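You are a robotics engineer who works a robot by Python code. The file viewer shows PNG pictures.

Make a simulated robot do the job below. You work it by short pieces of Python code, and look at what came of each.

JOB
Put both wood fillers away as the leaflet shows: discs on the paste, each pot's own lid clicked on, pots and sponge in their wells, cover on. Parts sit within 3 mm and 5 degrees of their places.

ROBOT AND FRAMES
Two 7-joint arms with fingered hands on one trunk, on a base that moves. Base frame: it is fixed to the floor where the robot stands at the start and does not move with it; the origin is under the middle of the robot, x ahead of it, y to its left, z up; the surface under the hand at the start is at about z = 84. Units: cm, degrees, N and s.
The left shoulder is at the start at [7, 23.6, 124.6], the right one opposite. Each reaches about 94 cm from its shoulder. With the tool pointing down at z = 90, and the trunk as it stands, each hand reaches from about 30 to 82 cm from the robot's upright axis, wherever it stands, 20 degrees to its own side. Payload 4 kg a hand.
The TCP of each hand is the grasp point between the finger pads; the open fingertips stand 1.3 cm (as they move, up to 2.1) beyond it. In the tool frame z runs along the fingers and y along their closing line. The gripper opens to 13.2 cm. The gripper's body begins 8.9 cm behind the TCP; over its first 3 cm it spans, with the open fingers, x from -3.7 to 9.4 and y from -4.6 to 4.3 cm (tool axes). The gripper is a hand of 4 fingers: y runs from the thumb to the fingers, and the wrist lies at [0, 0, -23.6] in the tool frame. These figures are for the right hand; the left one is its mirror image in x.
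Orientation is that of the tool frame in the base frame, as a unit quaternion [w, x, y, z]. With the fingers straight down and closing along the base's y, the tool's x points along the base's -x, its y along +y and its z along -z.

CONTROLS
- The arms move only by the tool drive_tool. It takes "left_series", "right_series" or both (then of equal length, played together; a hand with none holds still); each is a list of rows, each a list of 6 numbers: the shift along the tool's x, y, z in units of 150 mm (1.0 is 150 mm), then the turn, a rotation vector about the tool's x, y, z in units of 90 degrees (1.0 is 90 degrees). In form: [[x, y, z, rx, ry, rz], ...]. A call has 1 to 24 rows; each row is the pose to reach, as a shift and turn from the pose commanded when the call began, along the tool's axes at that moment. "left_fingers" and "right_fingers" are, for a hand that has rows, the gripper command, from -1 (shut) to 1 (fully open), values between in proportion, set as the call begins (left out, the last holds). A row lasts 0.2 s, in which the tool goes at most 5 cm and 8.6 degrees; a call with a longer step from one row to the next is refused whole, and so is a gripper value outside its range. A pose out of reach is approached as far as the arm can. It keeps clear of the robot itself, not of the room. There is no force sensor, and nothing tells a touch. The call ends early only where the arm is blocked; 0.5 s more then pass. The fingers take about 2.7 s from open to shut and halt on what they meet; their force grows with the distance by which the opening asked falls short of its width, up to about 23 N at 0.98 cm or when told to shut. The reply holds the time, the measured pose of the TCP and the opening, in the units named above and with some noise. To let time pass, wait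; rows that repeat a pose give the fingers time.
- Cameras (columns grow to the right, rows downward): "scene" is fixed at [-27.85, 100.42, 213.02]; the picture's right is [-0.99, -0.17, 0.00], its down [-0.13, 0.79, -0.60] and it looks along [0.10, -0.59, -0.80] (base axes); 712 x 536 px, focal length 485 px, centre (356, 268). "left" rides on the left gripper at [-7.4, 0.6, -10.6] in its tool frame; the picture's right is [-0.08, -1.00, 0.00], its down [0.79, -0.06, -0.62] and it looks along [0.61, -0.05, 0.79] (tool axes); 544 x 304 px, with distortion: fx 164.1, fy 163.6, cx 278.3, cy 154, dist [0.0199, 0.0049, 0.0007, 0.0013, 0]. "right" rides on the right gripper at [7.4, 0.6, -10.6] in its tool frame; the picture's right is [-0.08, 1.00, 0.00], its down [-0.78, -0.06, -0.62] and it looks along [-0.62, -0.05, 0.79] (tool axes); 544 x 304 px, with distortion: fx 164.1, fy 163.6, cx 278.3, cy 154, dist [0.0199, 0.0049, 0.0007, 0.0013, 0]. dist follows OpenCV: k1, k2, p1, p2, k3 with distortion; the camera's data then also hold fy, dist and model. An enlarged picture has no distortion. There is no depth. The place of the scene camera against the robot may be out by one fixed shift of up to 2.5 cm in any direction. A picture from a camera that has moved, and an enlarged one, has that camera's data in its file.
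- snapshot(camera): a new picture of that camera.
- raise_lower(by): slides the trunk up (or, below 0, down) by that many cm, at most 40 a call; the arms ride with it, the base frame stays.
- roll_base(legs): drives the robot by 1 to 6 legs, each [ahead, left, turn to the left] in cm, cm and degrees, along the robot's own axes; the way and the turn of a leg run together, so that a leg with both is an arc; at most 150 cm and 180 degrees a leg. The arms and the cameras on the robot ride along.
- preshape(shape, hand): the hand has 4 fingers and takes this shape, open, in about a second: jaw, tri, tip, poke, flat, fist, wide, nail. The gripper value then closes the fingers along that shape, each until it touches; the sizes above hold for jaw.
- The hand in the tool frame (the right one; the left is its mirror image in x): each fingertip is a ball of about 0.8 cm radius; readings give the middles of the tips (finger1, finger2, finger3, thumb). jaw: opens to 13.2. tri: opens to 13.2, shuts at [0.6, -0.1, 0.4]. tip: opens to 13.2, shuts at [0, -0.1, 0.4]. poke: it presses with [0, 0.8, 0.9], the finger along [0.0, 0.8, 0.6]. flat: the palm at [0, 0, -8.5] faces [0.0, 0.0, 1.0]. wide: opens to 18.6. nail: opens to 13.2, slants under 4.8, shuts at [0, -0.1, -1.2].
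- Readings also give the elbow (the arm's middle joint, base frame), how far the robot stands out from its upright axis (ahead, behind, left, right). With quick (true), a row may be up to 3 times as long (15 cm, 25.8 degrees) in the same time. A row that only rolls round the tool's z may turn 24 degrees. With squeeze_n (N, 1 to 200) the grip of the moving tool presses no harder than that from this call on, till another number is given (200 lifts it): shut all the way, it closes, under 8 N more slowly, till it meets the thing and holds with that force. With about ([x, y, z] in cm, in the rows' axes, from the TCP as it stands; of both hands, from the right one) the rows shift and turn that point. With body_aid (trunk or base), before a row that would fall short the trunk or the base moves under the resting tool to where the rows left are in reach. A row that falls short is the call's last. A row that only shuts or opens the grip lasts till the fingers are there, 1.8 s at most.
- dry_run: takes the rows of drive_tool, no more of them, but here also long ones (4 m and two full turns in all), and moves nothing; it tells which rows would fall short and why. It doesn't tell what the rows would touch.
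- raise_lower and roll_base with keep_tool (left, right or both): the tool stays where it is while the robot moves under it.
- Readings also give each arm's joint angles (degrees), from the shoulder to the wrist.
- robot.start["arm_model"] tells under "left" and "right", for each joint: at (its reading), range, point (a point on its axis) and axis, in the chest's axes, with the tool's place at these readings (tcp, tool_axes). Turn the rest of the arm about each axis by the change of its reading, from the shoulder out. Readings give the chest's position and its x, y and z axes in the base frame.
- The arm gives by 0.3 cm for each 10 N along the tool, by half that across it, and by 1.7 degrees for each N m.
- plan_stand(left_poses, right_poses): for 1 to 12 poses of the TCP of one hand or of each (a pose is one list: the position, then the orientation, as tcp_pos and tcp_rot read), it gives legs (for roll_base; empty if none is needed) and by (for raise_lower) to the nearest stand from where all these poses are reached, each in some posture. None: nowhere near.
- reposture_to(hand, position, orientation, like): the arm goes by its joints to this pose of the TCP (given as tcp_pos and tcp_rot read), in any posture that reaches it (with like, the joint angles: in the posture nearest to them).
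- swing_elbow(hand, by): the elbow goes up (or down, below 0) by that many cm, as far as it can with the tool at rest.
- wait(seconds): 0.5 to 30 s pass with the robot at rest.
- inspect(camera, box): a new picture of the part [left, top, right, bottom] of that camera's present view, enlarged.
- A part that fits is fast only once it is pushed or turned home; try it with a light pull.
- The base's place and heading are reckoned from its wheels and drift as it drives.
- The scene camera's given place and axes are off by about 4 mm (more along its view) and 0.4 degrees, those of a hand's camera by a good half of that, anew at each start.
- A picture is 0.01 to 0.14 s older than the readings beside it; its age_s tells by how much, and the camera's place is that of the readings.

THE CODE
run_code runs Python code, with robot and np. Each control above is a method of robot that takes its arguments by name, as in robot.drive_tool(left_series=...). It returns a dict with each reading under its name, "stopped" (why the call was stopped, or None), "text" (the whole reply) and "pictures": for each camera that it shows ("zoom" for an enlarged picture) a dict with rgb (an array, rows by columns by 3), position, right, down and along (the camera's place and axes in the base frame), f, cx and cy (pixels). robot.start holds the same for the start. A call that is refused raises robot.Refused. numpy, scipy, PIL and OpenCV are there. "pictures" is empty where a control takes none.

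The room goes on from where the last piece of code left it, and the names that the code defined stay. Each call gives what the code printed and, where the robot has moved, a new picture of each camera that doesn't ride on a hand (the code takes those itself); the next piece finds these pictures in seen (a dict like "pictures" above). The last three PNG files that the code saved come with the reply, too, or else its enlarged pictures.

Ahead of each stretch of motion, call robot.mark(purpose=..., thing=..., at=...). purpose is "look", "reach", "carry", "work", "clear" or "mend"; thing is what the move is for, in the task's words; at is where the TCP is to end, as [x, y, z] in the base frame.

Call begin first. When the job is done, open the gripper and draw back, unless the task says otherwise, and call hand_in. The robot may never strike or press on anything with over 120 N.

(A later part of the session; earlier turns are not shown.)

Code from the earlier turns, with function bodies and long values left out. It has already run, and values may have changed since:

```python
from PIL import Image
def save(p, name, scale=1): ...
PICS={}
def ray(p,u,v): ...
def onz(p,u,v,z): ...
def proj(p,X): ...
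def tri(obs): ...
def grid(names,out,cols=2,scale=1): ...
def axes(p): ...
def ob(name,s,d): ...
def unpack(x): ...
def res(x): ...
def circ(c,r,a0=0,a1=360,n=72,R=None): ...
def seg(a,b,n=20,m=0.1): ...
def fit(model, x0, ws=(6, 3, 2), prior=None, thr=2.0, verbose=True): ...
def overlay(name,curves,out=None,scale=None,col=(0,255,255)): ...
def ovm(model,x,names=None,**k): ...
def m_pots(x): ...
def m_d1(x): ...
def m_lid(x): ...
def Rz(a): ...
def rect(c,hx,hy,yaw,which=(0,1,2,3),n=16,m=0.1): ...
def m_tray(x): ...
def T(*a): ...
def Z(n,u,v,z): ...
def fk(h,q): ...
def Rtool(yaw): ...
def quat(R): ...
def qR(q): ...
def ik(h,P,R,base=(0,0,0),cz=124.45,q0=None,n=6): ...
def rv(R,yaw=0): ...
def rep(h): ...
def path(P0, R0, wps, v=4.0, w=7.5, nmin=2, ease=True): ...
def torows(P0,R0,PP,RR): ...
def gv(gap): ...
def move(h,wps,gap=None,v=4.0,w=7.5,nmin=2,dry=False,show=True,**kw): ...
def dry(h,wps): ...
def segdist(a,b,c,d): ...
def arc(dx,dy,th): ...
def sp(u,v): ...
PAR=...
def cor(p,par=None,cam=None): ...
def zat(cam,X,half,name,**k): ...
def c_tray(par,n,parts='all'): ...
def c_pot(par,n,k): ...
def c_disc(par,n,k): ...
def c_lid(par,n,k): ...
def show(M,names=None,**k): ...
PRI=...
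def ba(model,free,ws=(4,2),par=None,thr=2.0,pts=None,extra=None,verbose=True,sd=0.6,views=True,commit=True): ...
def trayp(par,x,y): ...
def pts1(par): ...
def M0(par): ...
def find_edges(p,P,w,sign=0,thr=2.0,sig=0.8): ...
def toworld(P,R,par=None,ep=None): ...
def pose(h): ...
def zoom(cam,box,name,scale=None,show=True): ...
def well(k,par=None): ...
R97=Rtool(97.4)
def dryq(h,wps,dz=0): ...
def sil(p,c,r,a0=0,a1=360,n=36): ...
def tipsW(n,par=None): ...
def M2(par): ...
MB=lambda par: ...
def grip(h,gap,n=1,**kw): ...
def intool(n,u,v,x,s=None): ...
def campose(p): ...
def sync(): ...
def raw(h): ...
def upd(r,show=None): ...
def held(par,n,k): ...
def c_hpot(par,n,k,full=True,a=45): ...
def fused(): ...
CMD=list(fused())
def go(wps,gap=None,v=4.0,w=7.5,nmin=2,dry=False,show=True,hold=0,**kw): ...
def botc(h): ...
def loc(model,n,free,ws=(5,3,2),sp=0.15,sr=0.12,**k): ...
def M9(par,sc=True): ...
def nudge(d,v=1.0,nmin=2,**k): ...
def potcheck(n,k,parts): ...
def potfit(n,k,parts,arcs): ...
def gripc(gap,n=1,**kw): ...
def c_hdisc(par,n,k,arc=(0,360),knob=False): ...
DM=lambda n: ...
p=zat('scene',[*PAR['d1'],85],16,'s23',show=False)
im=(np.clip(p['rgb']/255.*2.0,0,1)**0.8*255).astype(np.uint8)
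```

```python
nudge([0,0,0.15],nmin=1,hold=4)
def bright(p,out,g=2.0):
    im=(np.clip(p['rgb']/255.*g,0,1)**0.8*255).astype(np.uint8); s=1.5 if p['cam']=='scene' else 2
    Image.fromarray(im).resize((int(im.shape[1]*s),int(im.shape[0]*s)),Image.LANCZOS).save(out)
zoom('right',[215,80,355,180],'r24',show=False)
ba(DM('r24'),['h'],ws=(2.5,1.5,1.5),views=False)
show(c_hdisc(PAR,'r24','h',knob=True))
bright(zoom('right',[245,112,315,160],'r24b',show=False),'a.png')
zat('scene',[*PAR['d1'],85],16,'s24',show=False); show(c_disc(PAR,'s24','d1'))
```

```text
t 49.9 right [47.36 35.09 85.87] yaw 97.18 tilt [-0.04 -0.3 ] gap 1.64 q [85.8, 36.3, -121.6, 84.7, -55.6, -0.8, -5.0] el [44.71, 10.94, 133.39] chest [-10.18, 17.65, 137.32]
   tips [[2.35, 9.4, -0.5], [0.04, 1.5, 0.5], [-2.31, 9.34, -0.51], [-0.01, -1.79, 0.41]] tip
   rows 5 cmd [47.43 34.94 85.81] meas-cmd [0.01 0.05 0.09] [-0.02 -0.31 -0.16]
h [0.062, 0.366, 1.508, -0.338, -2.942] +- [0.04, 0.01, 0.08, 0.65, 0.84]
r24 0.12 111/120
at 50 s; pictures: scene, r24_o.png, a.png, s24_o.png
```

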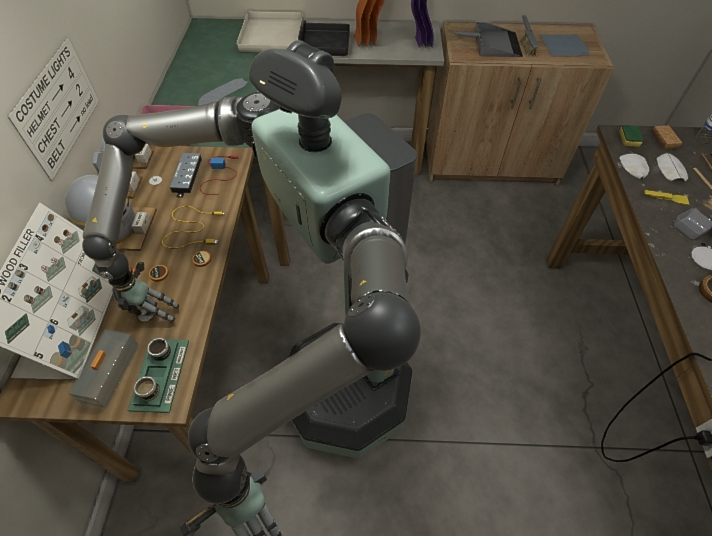

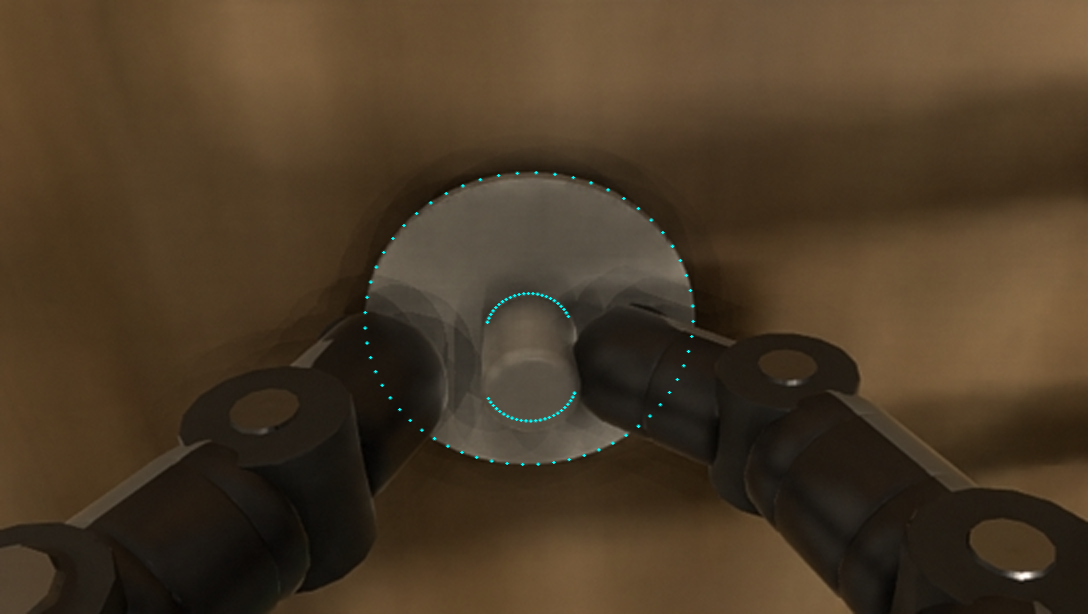

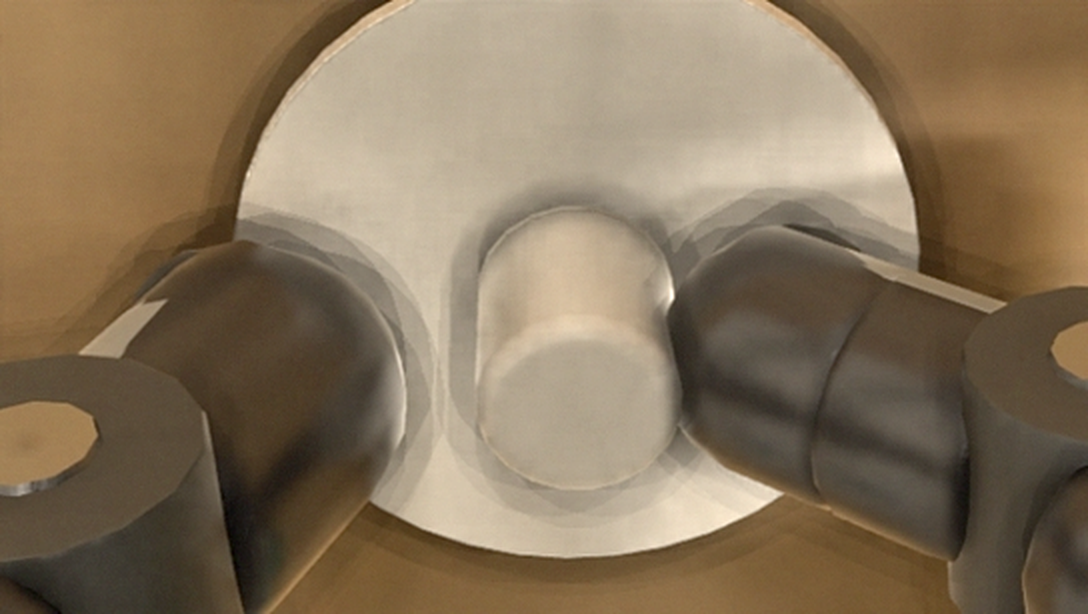

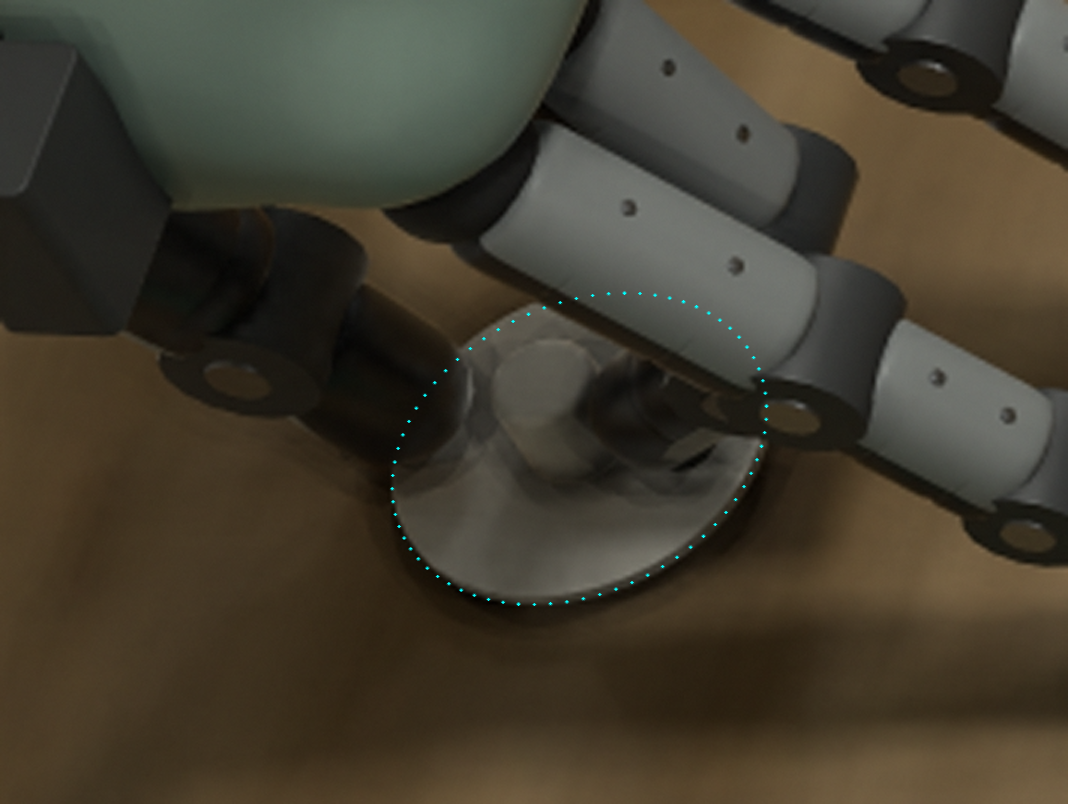

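```python
def intool(n,u,v,x,PR,s=None):
    p=cor(PICS[n]); s=s or (1.5 if p['cam']=='scene' else 2); o,d=ray(p,u/s,v/s); P,R=PR; o=R.T@(o-P); d=R.T@d
    return o+d*(x-o[0])/d[0]
PR=held(PAR,'r19',None)
for x in(-0.3,-0.5): print('thumb nail',intool('s19',372,443,x,PR),'finger nail',intool('s19',682,451,x,PR),intool('s19',708,432,x,PR))
PR24=held(PAR,'r24',None)
for x in(0.5,0.7): print('thumb nail r',intool('r24b',192,251,x,PR24),'finger nail r',intool('r24b',790,225,x,PR24))
p=PICS['s19']; im=(np.clip(p['rgb'][150:340,110:520]/255.*3,0,1)**0.7*255).astype(np.uint8); Image.fromarray(im).resize((1230,570),Image.LANCZOS).save('a.png')
p=PICS['s2_hand']; im=(np.clip(p['rgb'][290:430,140:330]/255.*3,0,1)**0.7*255).astype(np.uint8); Image.fromarray(im).resize((950,700),Image.LANCZOS).save('b.png')
L=robot.snapshot(camera='left')['pictures']['left']; save(L,'l.png',2)
```

```text
thumb nail [-0.3  -2.7   1.57] finger nail [-0.3   2.34  1.44] [-0.3   2.97  0.82]
thumb nail [-0.5  -2.52  1.23] finger nail [-0.5   2.51  1.1 ] [-0.5   3.14  0.48]
thumb nail r [ 0.5  -2.17  1.54] finger nail r [0.5  1.8  1.33]
thumb nail r [ 0.7  -2.09  1.19] finger nail r [0.7  1.76 0.99]
at 50 s; pictures: a.png, b.png, l.png
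```

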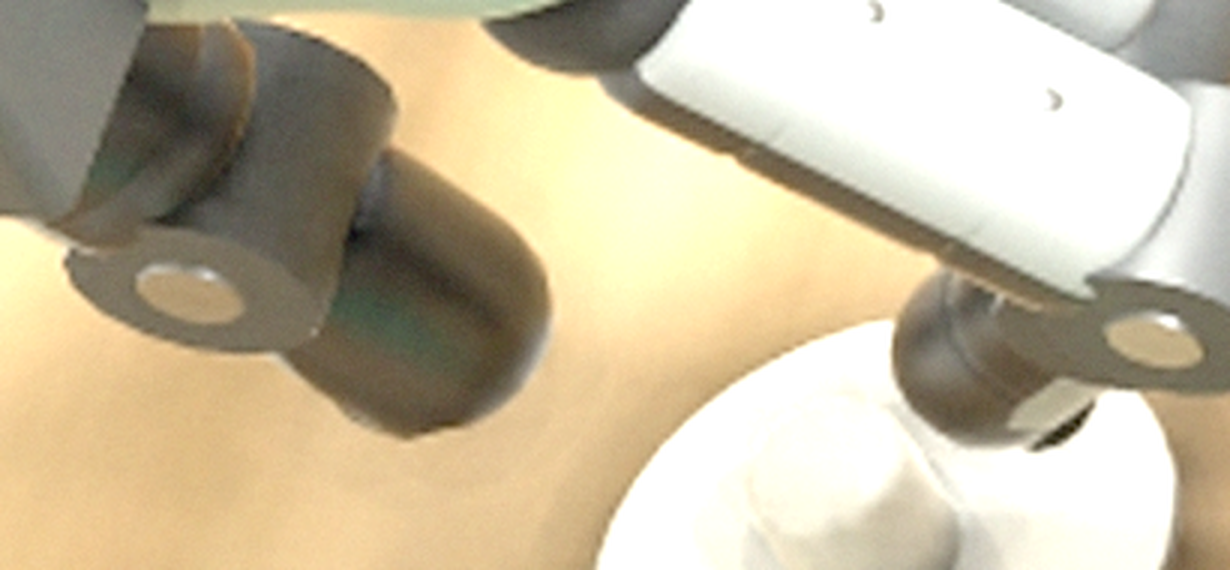

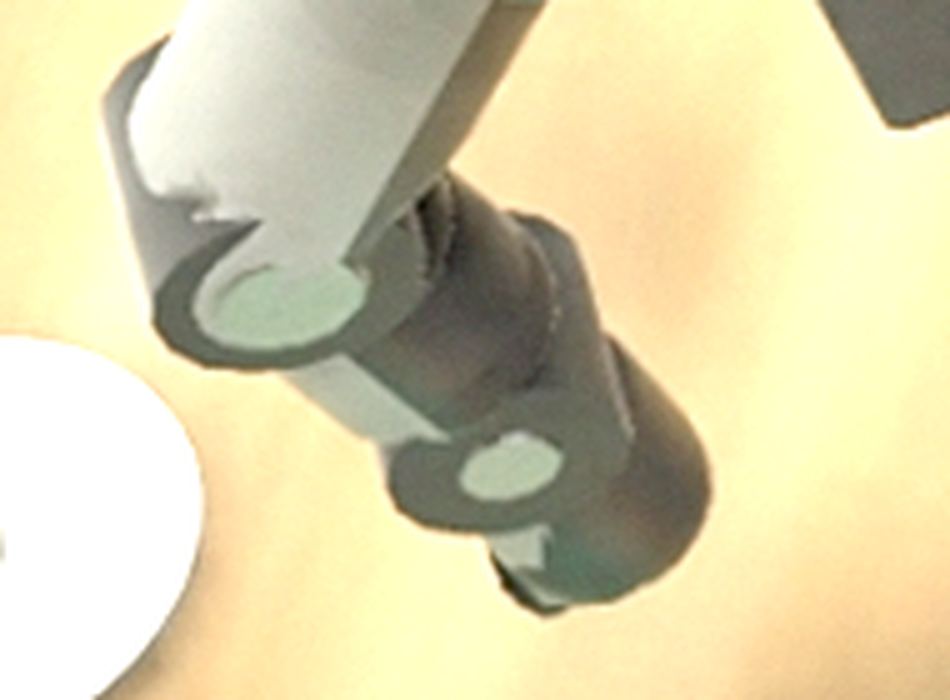

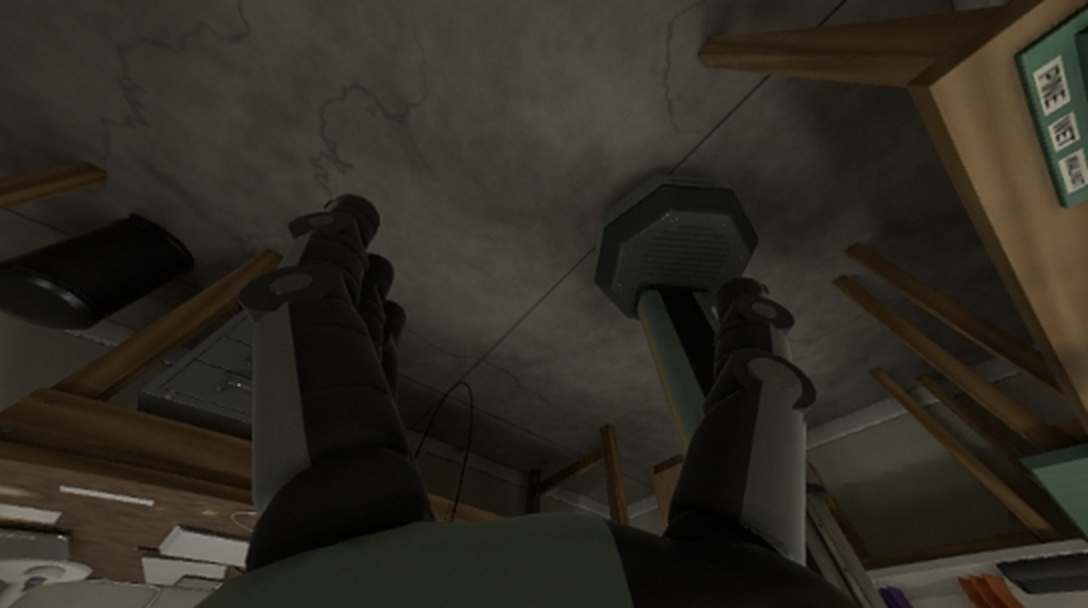

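```python
robot.mark(purpose='mend',thing='disc',at=[float(CMD[0][0]),float(CMD[0][1]),85.9])
gripc(2.2)
nudge(R97@np.array([0,0.17,-0.1]),nmin=1)
zoom('right',[215,80,355,180],'r25',show=False); zat('scene',[*PAR['d1'],85],16,'s25',show=False)
def hfit(n,arcs=((115,245),(-45,45)),ws=(6,3,1.5),level=False):
    # the plate's far edge first (it has no side face in view), then the near one with a narrow window
    def ex(par):
        if not level: return np.zeros(1)
        c,R=held(par,n,'h'); return np.degrees(R[:2,2])/0.1
    return ba(lambda par:sum([c_hdisc(par,n,'h',a) for a in arcs],[]),['h'],ws=ws,views=False,extra=ex)
PAR['h']=np.array([0.11,0.2,1.56,-0.3,0.0])
hfit('r25',ws=(3,2,1.5),level=True); show(c_hdisc(PAR,'r25','h',knob=True))
ba(lambda par:[('s25',circ([*par['d1'],par['ddim'][0]],par['ddim'][1],40,200,40),0)],['d1'],ws=(4,2),views=False); show(c_disc(PAR,'s25','d1'))
print(held(PAR,'r25','h')[0])
```

```text
t 51.0 right [47.36 35.09 85.87] yaw 97.18 tilt [-0.04 -0.3 ] gap 2.26 q [85.8, 36.3, -121.6, 84.7, -55.6, -0.8, -5.0] el [44.71, 10.94, 133.39] chest [-10.18, 17.65, 137.32]
   tips [[2.29, 10.31, -1.25], [-0.04, 1.86, 0.52], [-2.25, 10.22, -1.1], [0.0, -2.16, 0.45]] tip
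t 51.6 right [47.27 35.   85.92] yaw 97.21 tilt [-0.08 -0.28] gap 2.26 q [85.9, 36.5, -121.5, 85.2, -55.8, -1.0, -4.8] el [44.67, 11.09, 133.49] chest [-10.19, 17.64, 137.32]
   tips [[2.28, 10.21, -1.27], [-0.04, 1.86, 0.52], [-2.25, 10.23, -1.16], [0.0, -2.16, 0.45]] tip
   rows 1 cmd [47.26 34.92 85.91] meas-cmd [0.05 0.08 0.12] [-0.04 -0.29 -0.13]
h [0.097, -0.093, 1.752, -0.271, -0.109] +- [0.02, 0.01, 0.03, 0.1, 0.1]
r25 0.06 116/120
d1 [47.258, 34.801] +- [0.02, 0.02]
s25 0.70 13/40
[47.38 34.91 84.17]
at 52 s; pictures: scene, r25_o.png, s25_o.png
```

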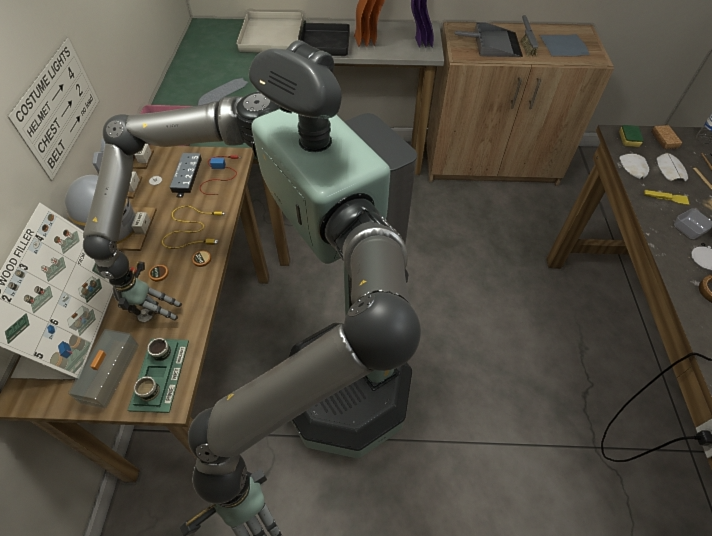

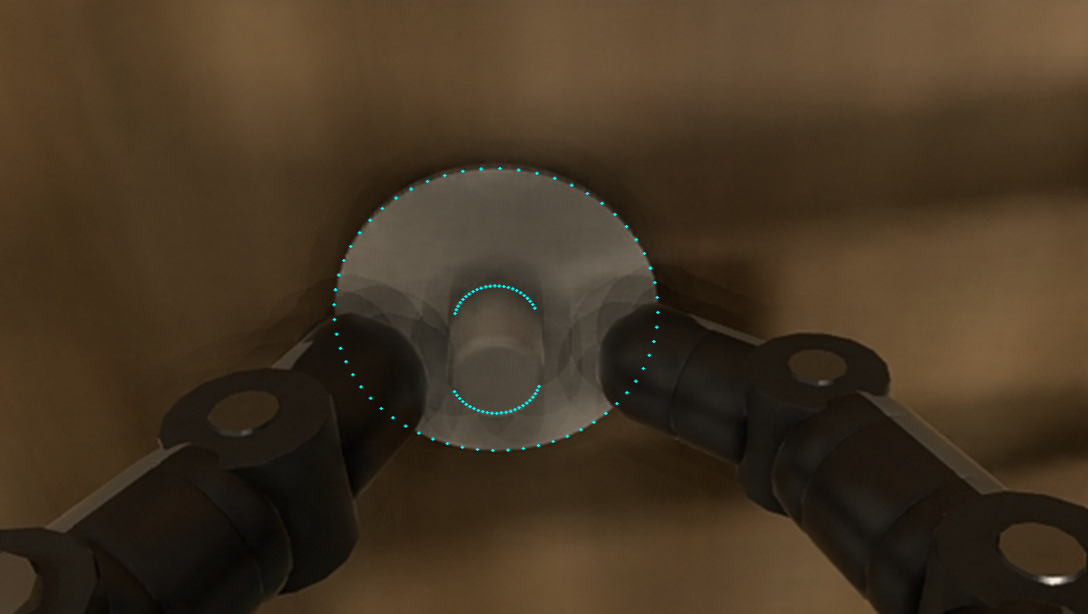

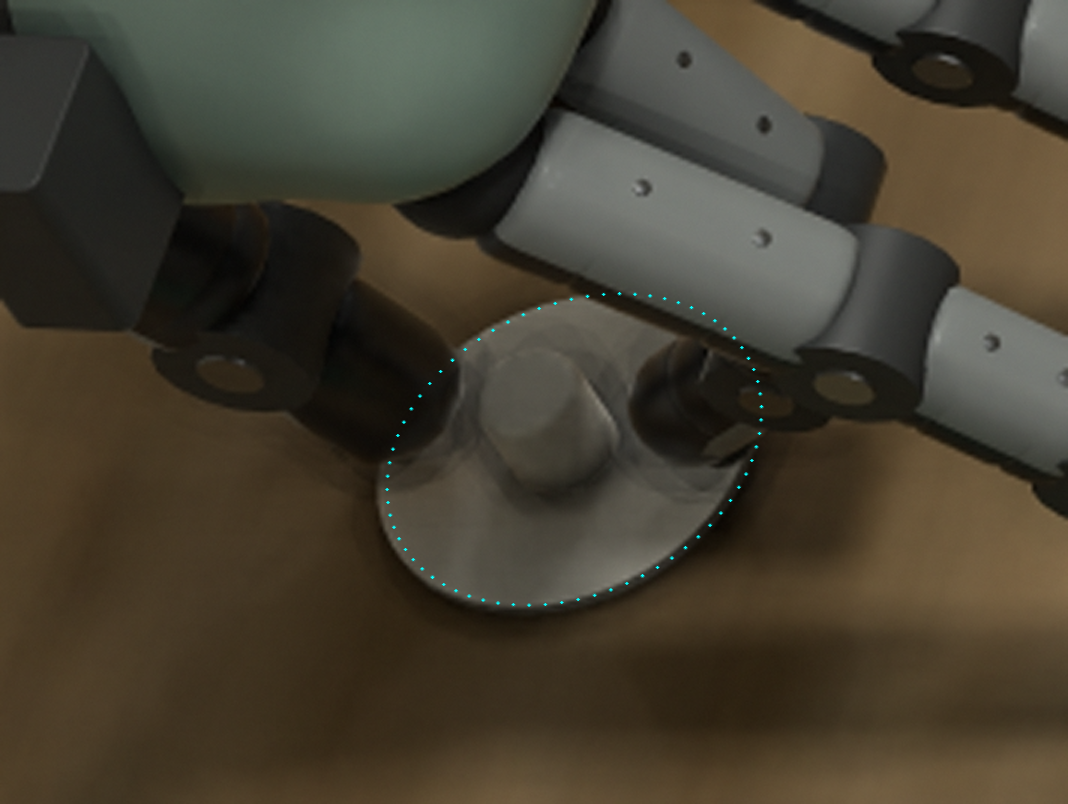

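```python
nudge(R97@np.array([0,-0.15,0.16]),nmin=1,hold=5,gap=0.75,squeeze_n=2.5)
zoom('right',[215,80,355,180],'r26',show=False)
PAR['h']=np.array([0.1,0.1,1.6,-0.3,0.0])
hfit('r26',ws=(4,2,1.5)); show(c_hdisc(PAR,'r26','h',knob=True))
bright(zoom('right',[245,112,315,160],'r26b',show=False),'a.png')
```

```text
t 53.2 right [47.4  34.98 85.95] yaw 97.28 tilt [-0.02 -0.31] gap 0.96 q [85.7, 36.3, -121.6, 84.6, -55.6, -0.8, -5.1] el [44.5, 10.78, 133.81] chest [-10.18, 17.64, 137.32]
   tips [[2.38, 9.31, -0.53], [0.03, 1.24, 0.54], [-2.24, 9.46, -0.6], [-0.01, -1.4, 0.39]] tip
   rows 6 cmd [47.41 34.94 85.75] meas-cmd [0.02 0.05 0.23] [-0.01 -0.32 -0.09]
h [0.092, 0.175, 1.528, 0.596, -0.139] +- [0.04, 0.01, 0.08, 0.75, 0.76]
r26 0.07 99/120
at 53 s; pictures: scene, r26_o.png, a.png
```

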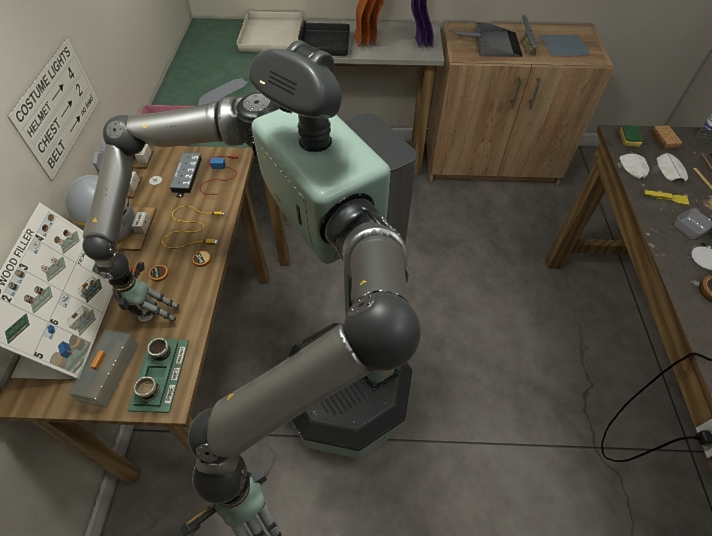

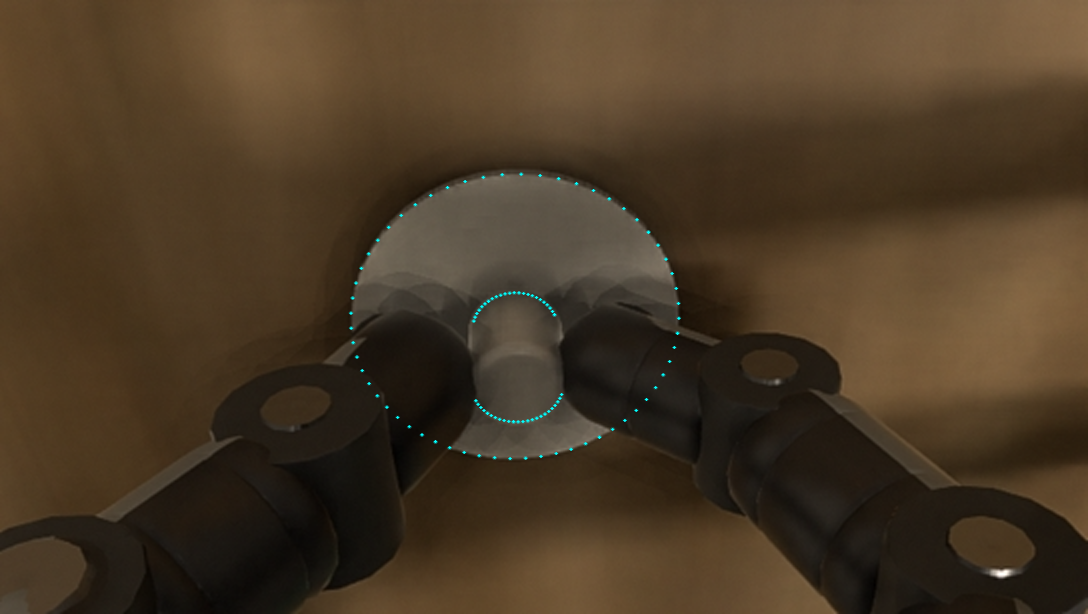

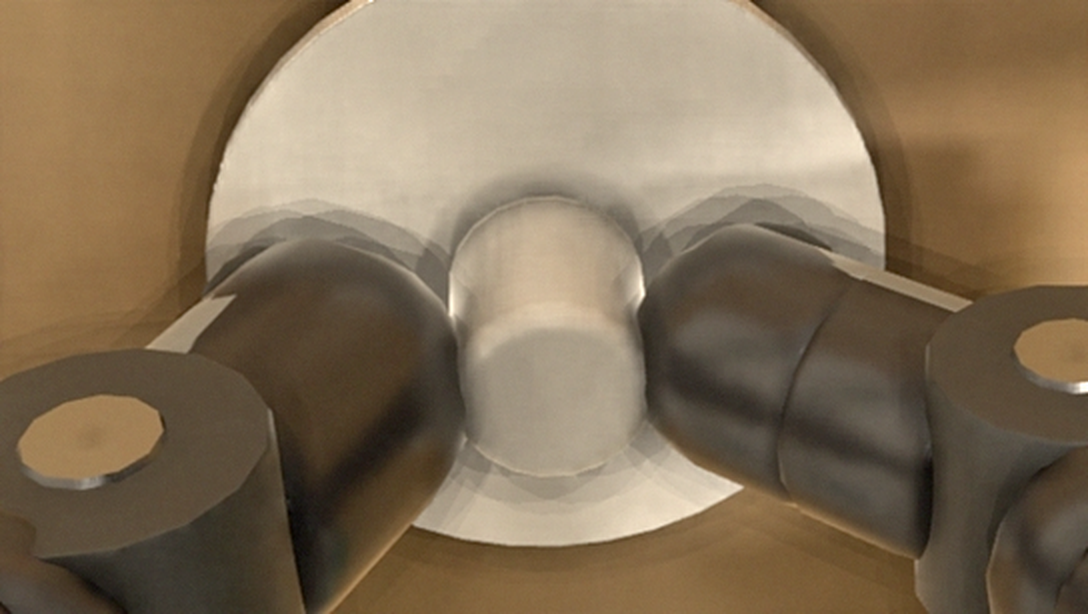

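```python
zat('scene',[*well('s')[:2],88.5],42,'s26',show=False)
PAR['qw']=well('w')[:2]+[-0.1,0.07]; PAR['qp']=well('p')[:2]+[0.06,0]; PAR['qz']=np.array([89.77])
def c_q(par,n,k,arc=(0,360),which=(1,2),nn=60): return [(n,circ([*par['q'+k],par['qz'][0]],par['potdim'][i],*arc,nn),0) for i in which]
ba(lambda par:c_q(par,'s26','w')+c_q(par,'s26','p'),['qw','qp'],ws=(3,2),views=False)
print(PAR['qw']-well('w')[:2],PAR['qp']-well('p')[:2])
tr=ba(lambda par:c_tray(par,'s26',['r0','r1','r2','r3','b1','b2']),['tray'],ws=(3,2),views=False,commit=False,extra=lambda par:(par['tray'][2]-PAR['tray'][2])/0.001); print(PAR['tray'])
tgt=np.array([*PAR['qw'],89.77+0.75])-R97@PAR['h'][:3]-[0.1,0.17,0]
robot.mark(purpose='carry',thing='disc',at=[float(tgt[0]),float(tgt[1]),90.7])
P=CMD[0].copy()
go([(P+[-0.1,0.1,2.0],R97),((45,37.5,92.3),R97),(tgt+[1.5,-1.8,1.0],R97),(tgt,R97)],v=2.5)
zoom('right',[205,70,365,190],'r27',show=False); zat('scene',[*PAR['qw'],90],22,'s27',show=False)
hfit('r27',ws=(5,3,1.5)); show(c_hdisc(PAR,'r27','h',knob=True)+c_q(PAR,'r27','w')+c_q(PAR,'s27','w'))
```

```text
qw [36.471, 46.781] +- [0.01, 0.01]
qp [35.144, 58.26] +- [0.01, 0.01]
s26 0.07 240/240
[-0.1   0.09] [0.06 0.05]
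tray [35.839, 52.441, 85.892, 7.359] +- [0.01, 0.01, 0.0, 0.12]
s26 0.21 90/124
[35.83 52.45 85.89  7.37]
t 55.7 right [36.48 46.84 92.09] yaw 97.24 tilt [-0.16 -0.27] gap 0.95 q [89.4, 19.2, -114.9, 86.0, -64.9, 0.7, 12.9] el [41.14, 20.9, 135.66] chest [-10.2, 17.82, 137.18]
   tips [[2.33, 9.21, -0.24], [0.03, 1.24, 0.54], [-2.36, 9.31, -0.52], [-0.01, -1.4, 0.39]] tip
   rows 10 cmd [36.53 46.73 92.05] meas-cmd [-0.03  0.1   0.02] [-0.1  -0.29 -0.12]
h [0.111, 0.163, 1.576, 1.752, -2.165] +- [0.05, 0.01, 0.09, 0.98, 0.99]
r27 0.10 103/120
at 56 s; pictures: scene, r27_o.png, s27_o.png
```

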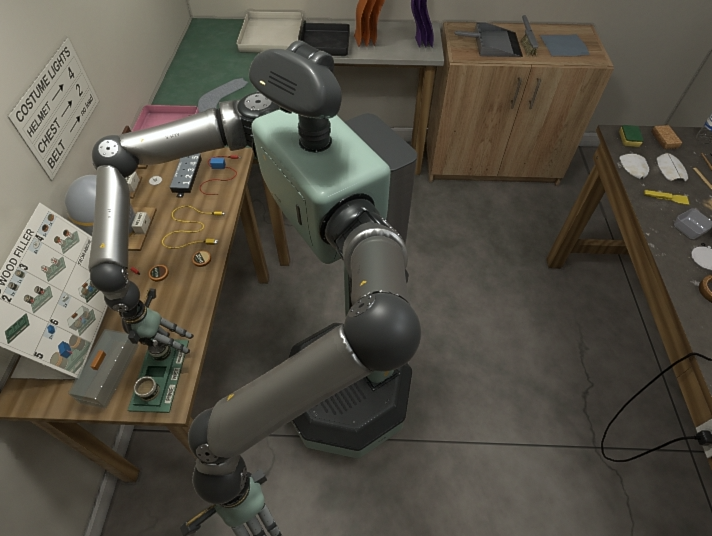

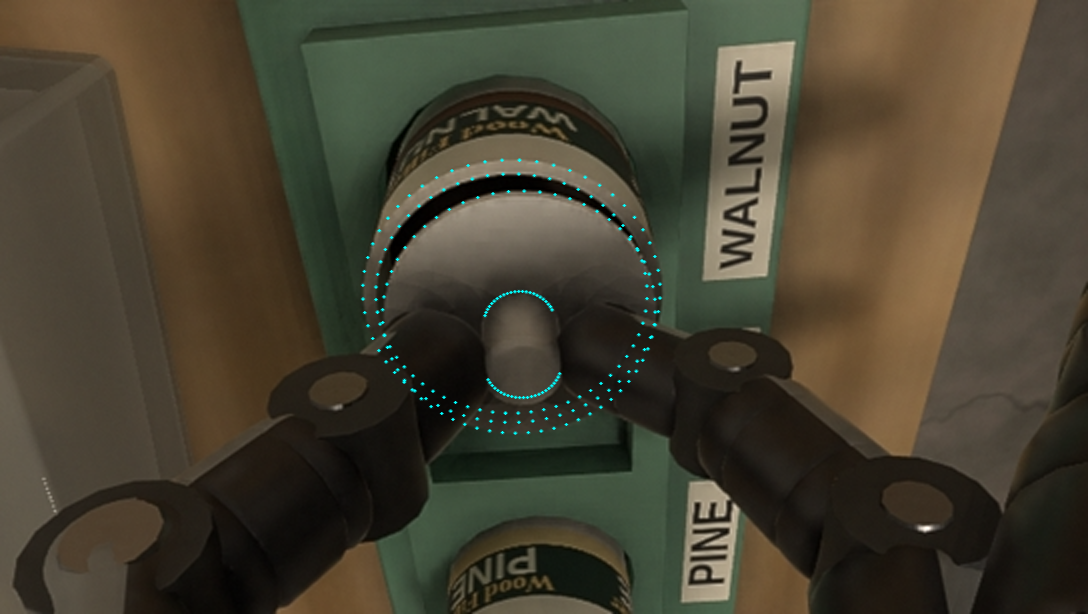

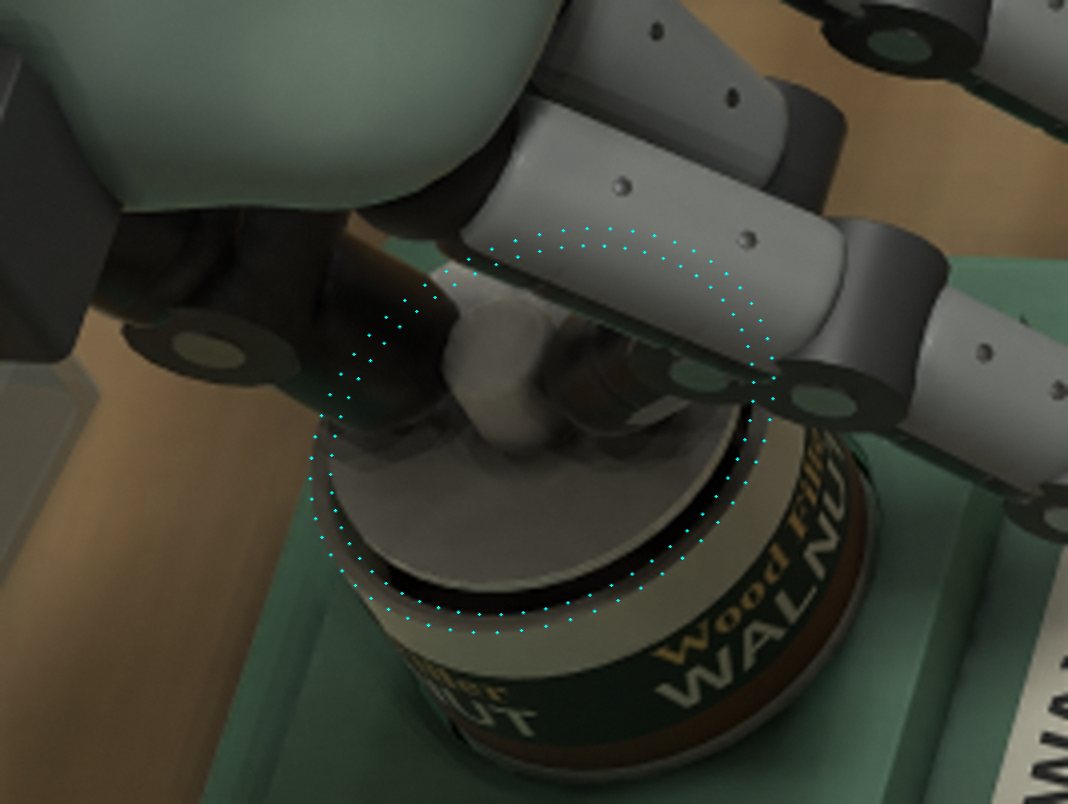

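```python
PAR['dth']=np.array([0.15]); PRI['dth']=(np.array([0.15]),[0.05])
def c_hd2(par,n,s=None,yaw=97.4):
    c,R=held(par,n,'h'); r=par['ddim'][1]; cb=c-R[:,2]*par['dth'][0]
    M=[(n,circ(cb,r,115,245,50,R=R),0),(n,circ(c,r,-22,22,16,R=R),0),(n,circ(c,r,95,106,5,R=R),0),(n,circ(c,r,254,265,5,R=R),0)]
    if s:
        Rw=R@Rz(-yaw); M+=[(s,circ(cb,r,75,180,40,R=Rw),0)]
    return M
def discfit(n,s,k,parts):
    PAR['v_'+PICS[n]['view']]=np.zeros(6)
    loc(lambda par:c_tray(par,n,parts),n,[],ws=(4,3))
    Mx=lambda par:c_hd2(par,n,s)+c_tray(par,n,parts)+c_q(par,n,k,(215,340),(2,),40)+(c_q(par,s,k,(75,180),(2,),40) if s else [])
    loc(Mx,n,['h','dth','q'+k],ws=(2.5,2,1.5),extra=lambda par:(par['q'+k]-PAR['q'+k])/0.03)
    c,R=held(PAR,n,'h'); e=c-R[:,2]*PAR['dth'][0]-[*PAR['q'+k],PAR['qz'][0]]; print('disc bottom - rim',e,'tilt',np.degrees(R[:2,2])); show(Mx(PAR))
    return e
PAR['h']=np.array([0.08,0.163,1.56,1.0,0])
WPARTS=['b3',('b0',0,0.2),('b2',0.85,1)]
e=discfit('r27','s27','w',WPARTS)
```

```text
v_right_55.7 [-0.035, -0.05, 0.086, 0.009, -0.005, -0.006] +- [0.04, 0.04, 0.04, 0.12, 0.11, 0.11]
r27 0.12 88/90
   tool [36.52 46.85 91.99] yaw 97.24 vs cmd [-0.02  0.12 -0.06] [-0.17 -0.28 -0.16]
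v_right_55.7 [-0.025, -0.021, 0.064, 0.051, -0.014, -0.023] +- [0.03, 0.03, 0.04, 0.11, 0.11, 0.1]
h [0.089, 0.168, 1.548, 1.468, -0.629] +- [0.02, 0.01, 0.05, 1.48, 0.96]
dth [0.143] +- [0.04]
qw [36.465, 46.781] +- [0.01, 0.01]
r27 0.14 198/206 | s27 0.20 50/80
   tool [36.51 46.85 92.02] yaw 97.24 vs cmd [-0.02  0.13 -0.03] [-0.21 -0.3  -0.16]
disc bottom - rim [-0.1  -0.04  0.56] tilt [-1.67 -0.6 ]
at 56 s; pictures: r27_o.png, s27_o.png
```

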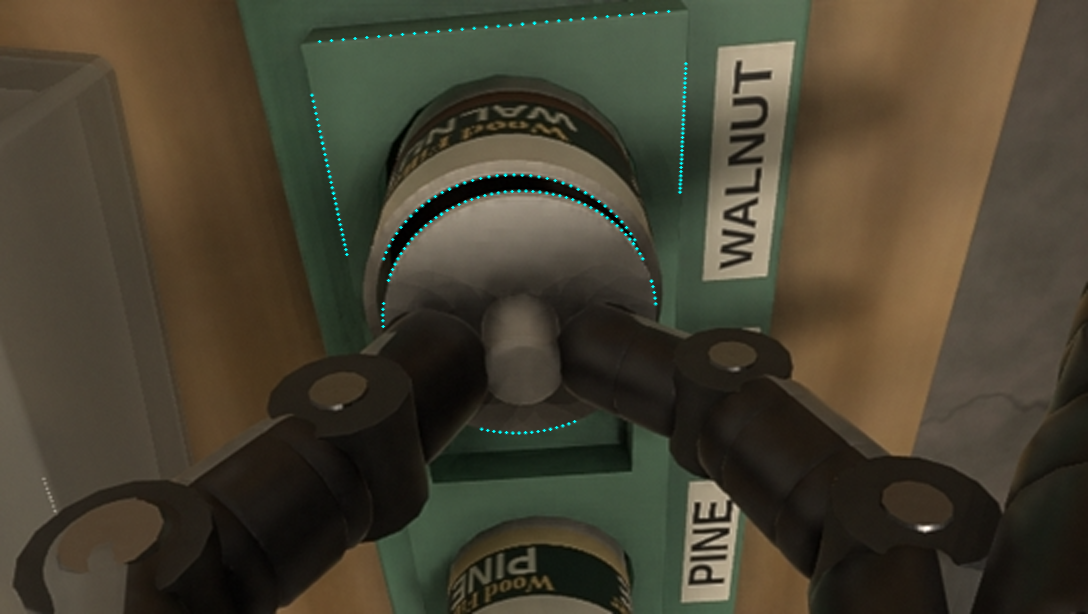

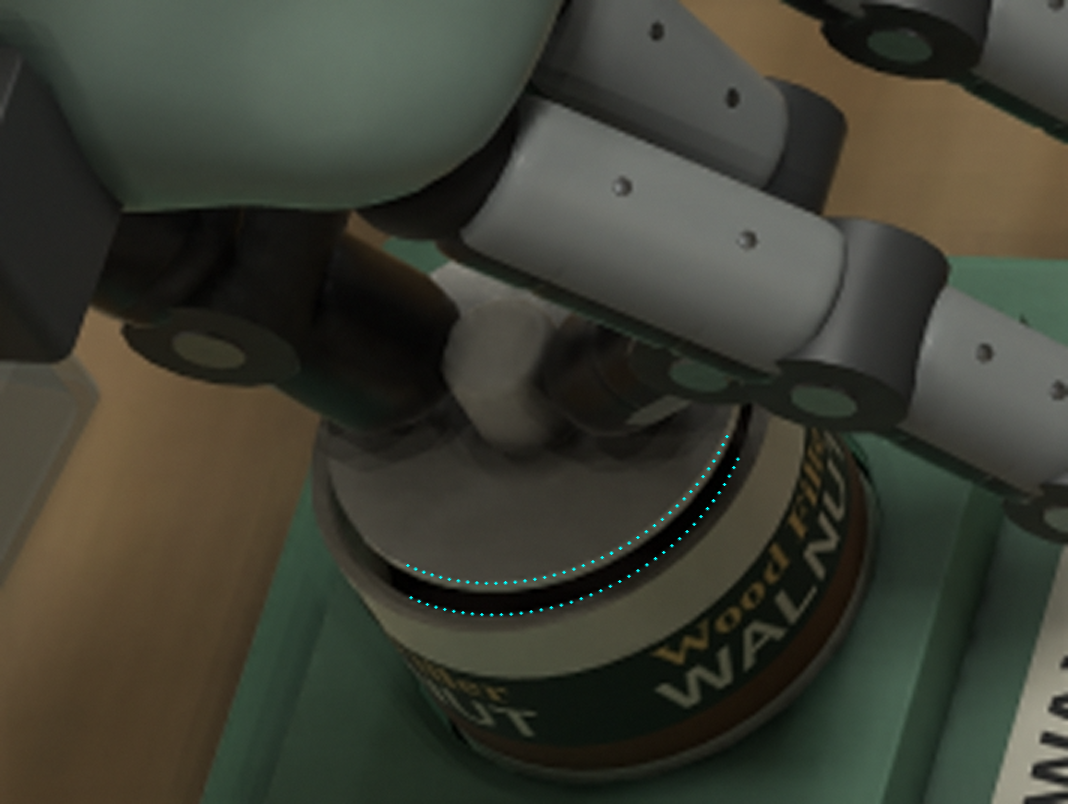

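```python
def discfit(n,s,k,parts):
    PAR['v_'+PICS[n]['view']]=np.zeros(6)
    loc(lambda par:c_tray(par,n,parts),n,[],ws=(4,3))
    def Mx(par):
        M=c_hd2(par,n,s)
        M[0]=(M[0][0],M[0][1],-1 if SG[0] else 1)
        if s: M[-1]=(M[-1][0],M[-1][1],-1 if SG[1] else 1)
        return M+c_tray(par,n,parts)+c_q(par,n,k,(215,340),(2,),40)+(c_q(par,s,k,(75,180),(2,),40) if s else [])
    loc(Mx,n,['h','dth','q'+k],ws=(6,3,2),extra=lambda par:(par['q'+k]-PAR['q'+k])/0.03)
    c,R=held(PAR,n,'h'); e=c-R[:,2]*PAR['dth'][0]-[*PAR['q'+k],PAR['qz'][0]]; print('disc bottom - rim',e,'tilt',np.degrees(R[:2,2])); show(Mx(PAR))
    return e
# sign of the normal: does it point outward?
SG=[]
for m,cc in((c_hd2(PAR,'r27','s27')[0],held(PAR,'r27','h')[0]),(c_hd2(PAR,'r27','s27')[-1],held(PAR,'r27','h')[0])):
    p=dict(cor(PICS[m[0]]),name=m[0]); ee,nn,ok=find_edges(p,m[1],2); SG.append(((ee-proj(p,cc))*nn).sum(1).mean()>0)
print(SG)
e=discfit('r27','s27','w',WPARTS)
```

```text
[np.False_, np.False_]
v_right_55.7 [-0.035, -0.05, 0.086, 0.009, -0.005, -0.006] +- [0.04, 0.04, 0.04, 0.12, 0.11, 0.11]
r27 0.12 88/90
   tool [36.52 46.85 91.99] yaw 97.24 vs cmd [-0.02  0.12 -0.06] [-0.17 -0.28 -0.16]
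v_right_55.7 [-0.025, -0.023, 0.092, 0.077, -0.022, -0.024] +- [0.03, 0.03, 0.04, 0.1, 0.11, 0.1]
h [0.051, 0.167, 1.606, 1.177, -0.741] +- [0.02, 0.01, 0.05, 0.94, 0.87]
dth [0.176] +- [0.04]
qw [36.465, 46.782] +- [0.01, 0.01]
r27 0.17 200/206 | s27 0.15 80/80
   tool [36.51 46.86 91.99] yaw 97.24 vs cmd [-0.02  0.14 -0.06] [-0.24 -0.31 -0.16]
disc bottom - rim [-0.1   0.    0.44] tilt [-1.38 -0.65]
at 56 s; pictures: r27_o.png, s27_o.png
```

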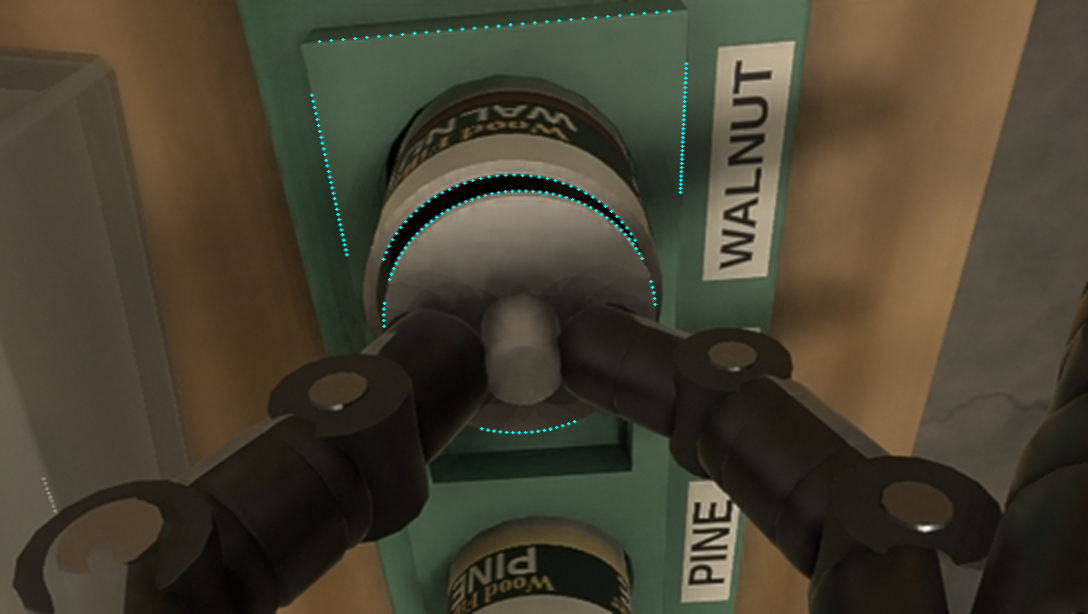

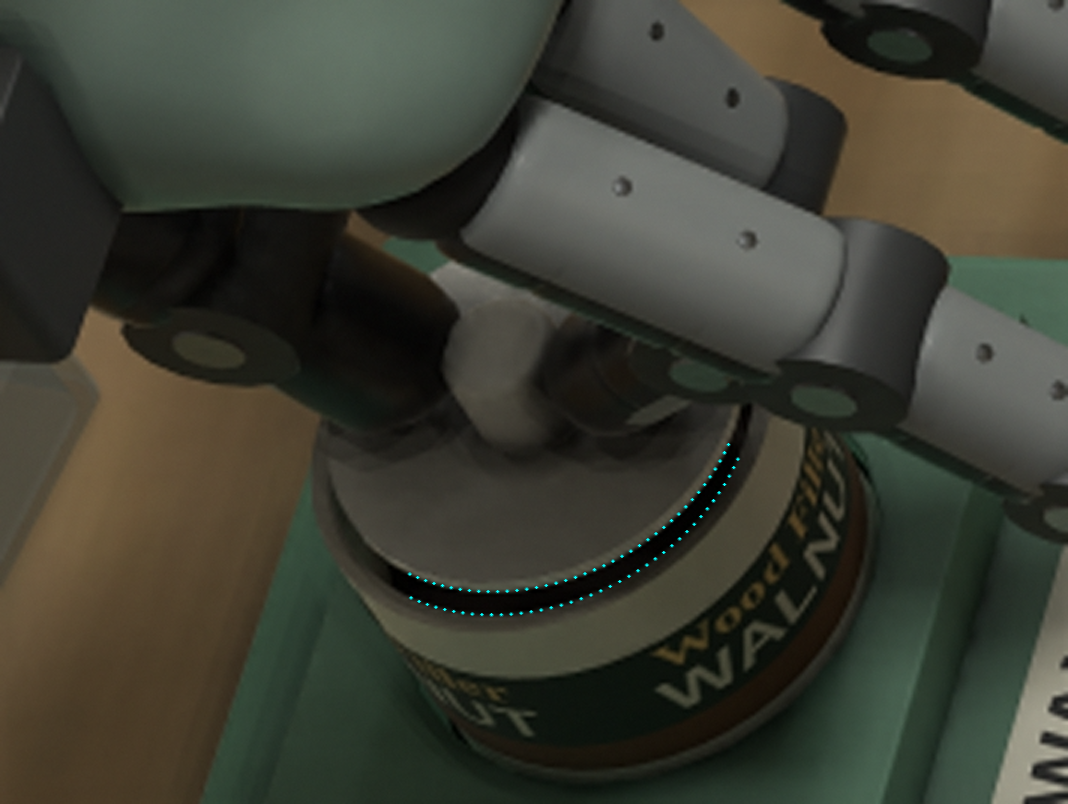

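```python
nudge([0.11,0,-0.22],nmin=1)
zoom('right',[205,70,365,190],'r28',show=False); zat('scene',[*PAR['qw'],90],22,'s28',show=False)
e=discfit('r28','s28','w',WPARTS)
```

```text
t 56.9 right [36.62 46.95 91.73] yaw 97.23 tilt [-0.1  -0.29] gap 0.95 q [89.2, 19.3, -115.0, 85.7, -64.7, 0.6, 12.6] el [41.38, 20.65, 135.55] chest [-10.21, 17.82, 137.17]
   tips [[2.33, 9.21, -0.24], [0.03, 1.24, 0.54], [-2.36, 9.31, -0.52], [-0.01, -1.4, 0.39]] tip
   rows 1 cmd [36.64 46.73 91.83] meas-cmd [-0.02  0.21 -0.02] [-0.06 -0.3  -0.12]
v_right_56.9 [-0.016, -0.05, -0.114, 0.02, -0.001, -0.008] +- [0.04, 0.04, 0.04, 0.12, 0.11, 0.11]
r28 0.12 87/90
   tool [36.65 46.84 91.78] yaw 97.24 vs cmd [ 0.    0.11 -0.05] [-0.12 -0.3  -0.16]
v_right_56.9 [-0.007, -0.024, -0.113, 0.079, -0.016, -0.025] +- [0.03, 0.03, 0.03, 0.11, 0.11, 0.1]
h [0.057, 0.168, 1.601, 0.987, -0.817] +- [0.02, 0.01, 0.05, 0.94, 0.87]
dth [0.169] +- [0.04]
qw [36.469, 46.781] +- [0.01, 0.01]
r28 0.16 200/206 | s28 0.16 80/80
   tool [36.64 46.85 91.79] yaw 97.24 vs cmd [-0.    0.12 -0.04] [-0.18 -0.32 -0.16]
disc bottom - rim [ 0.02 -0.02  0.25] tilt [-1.2  -0.76]
at 57 s; pictures: scene, r28_o.png, s28_o.png
```

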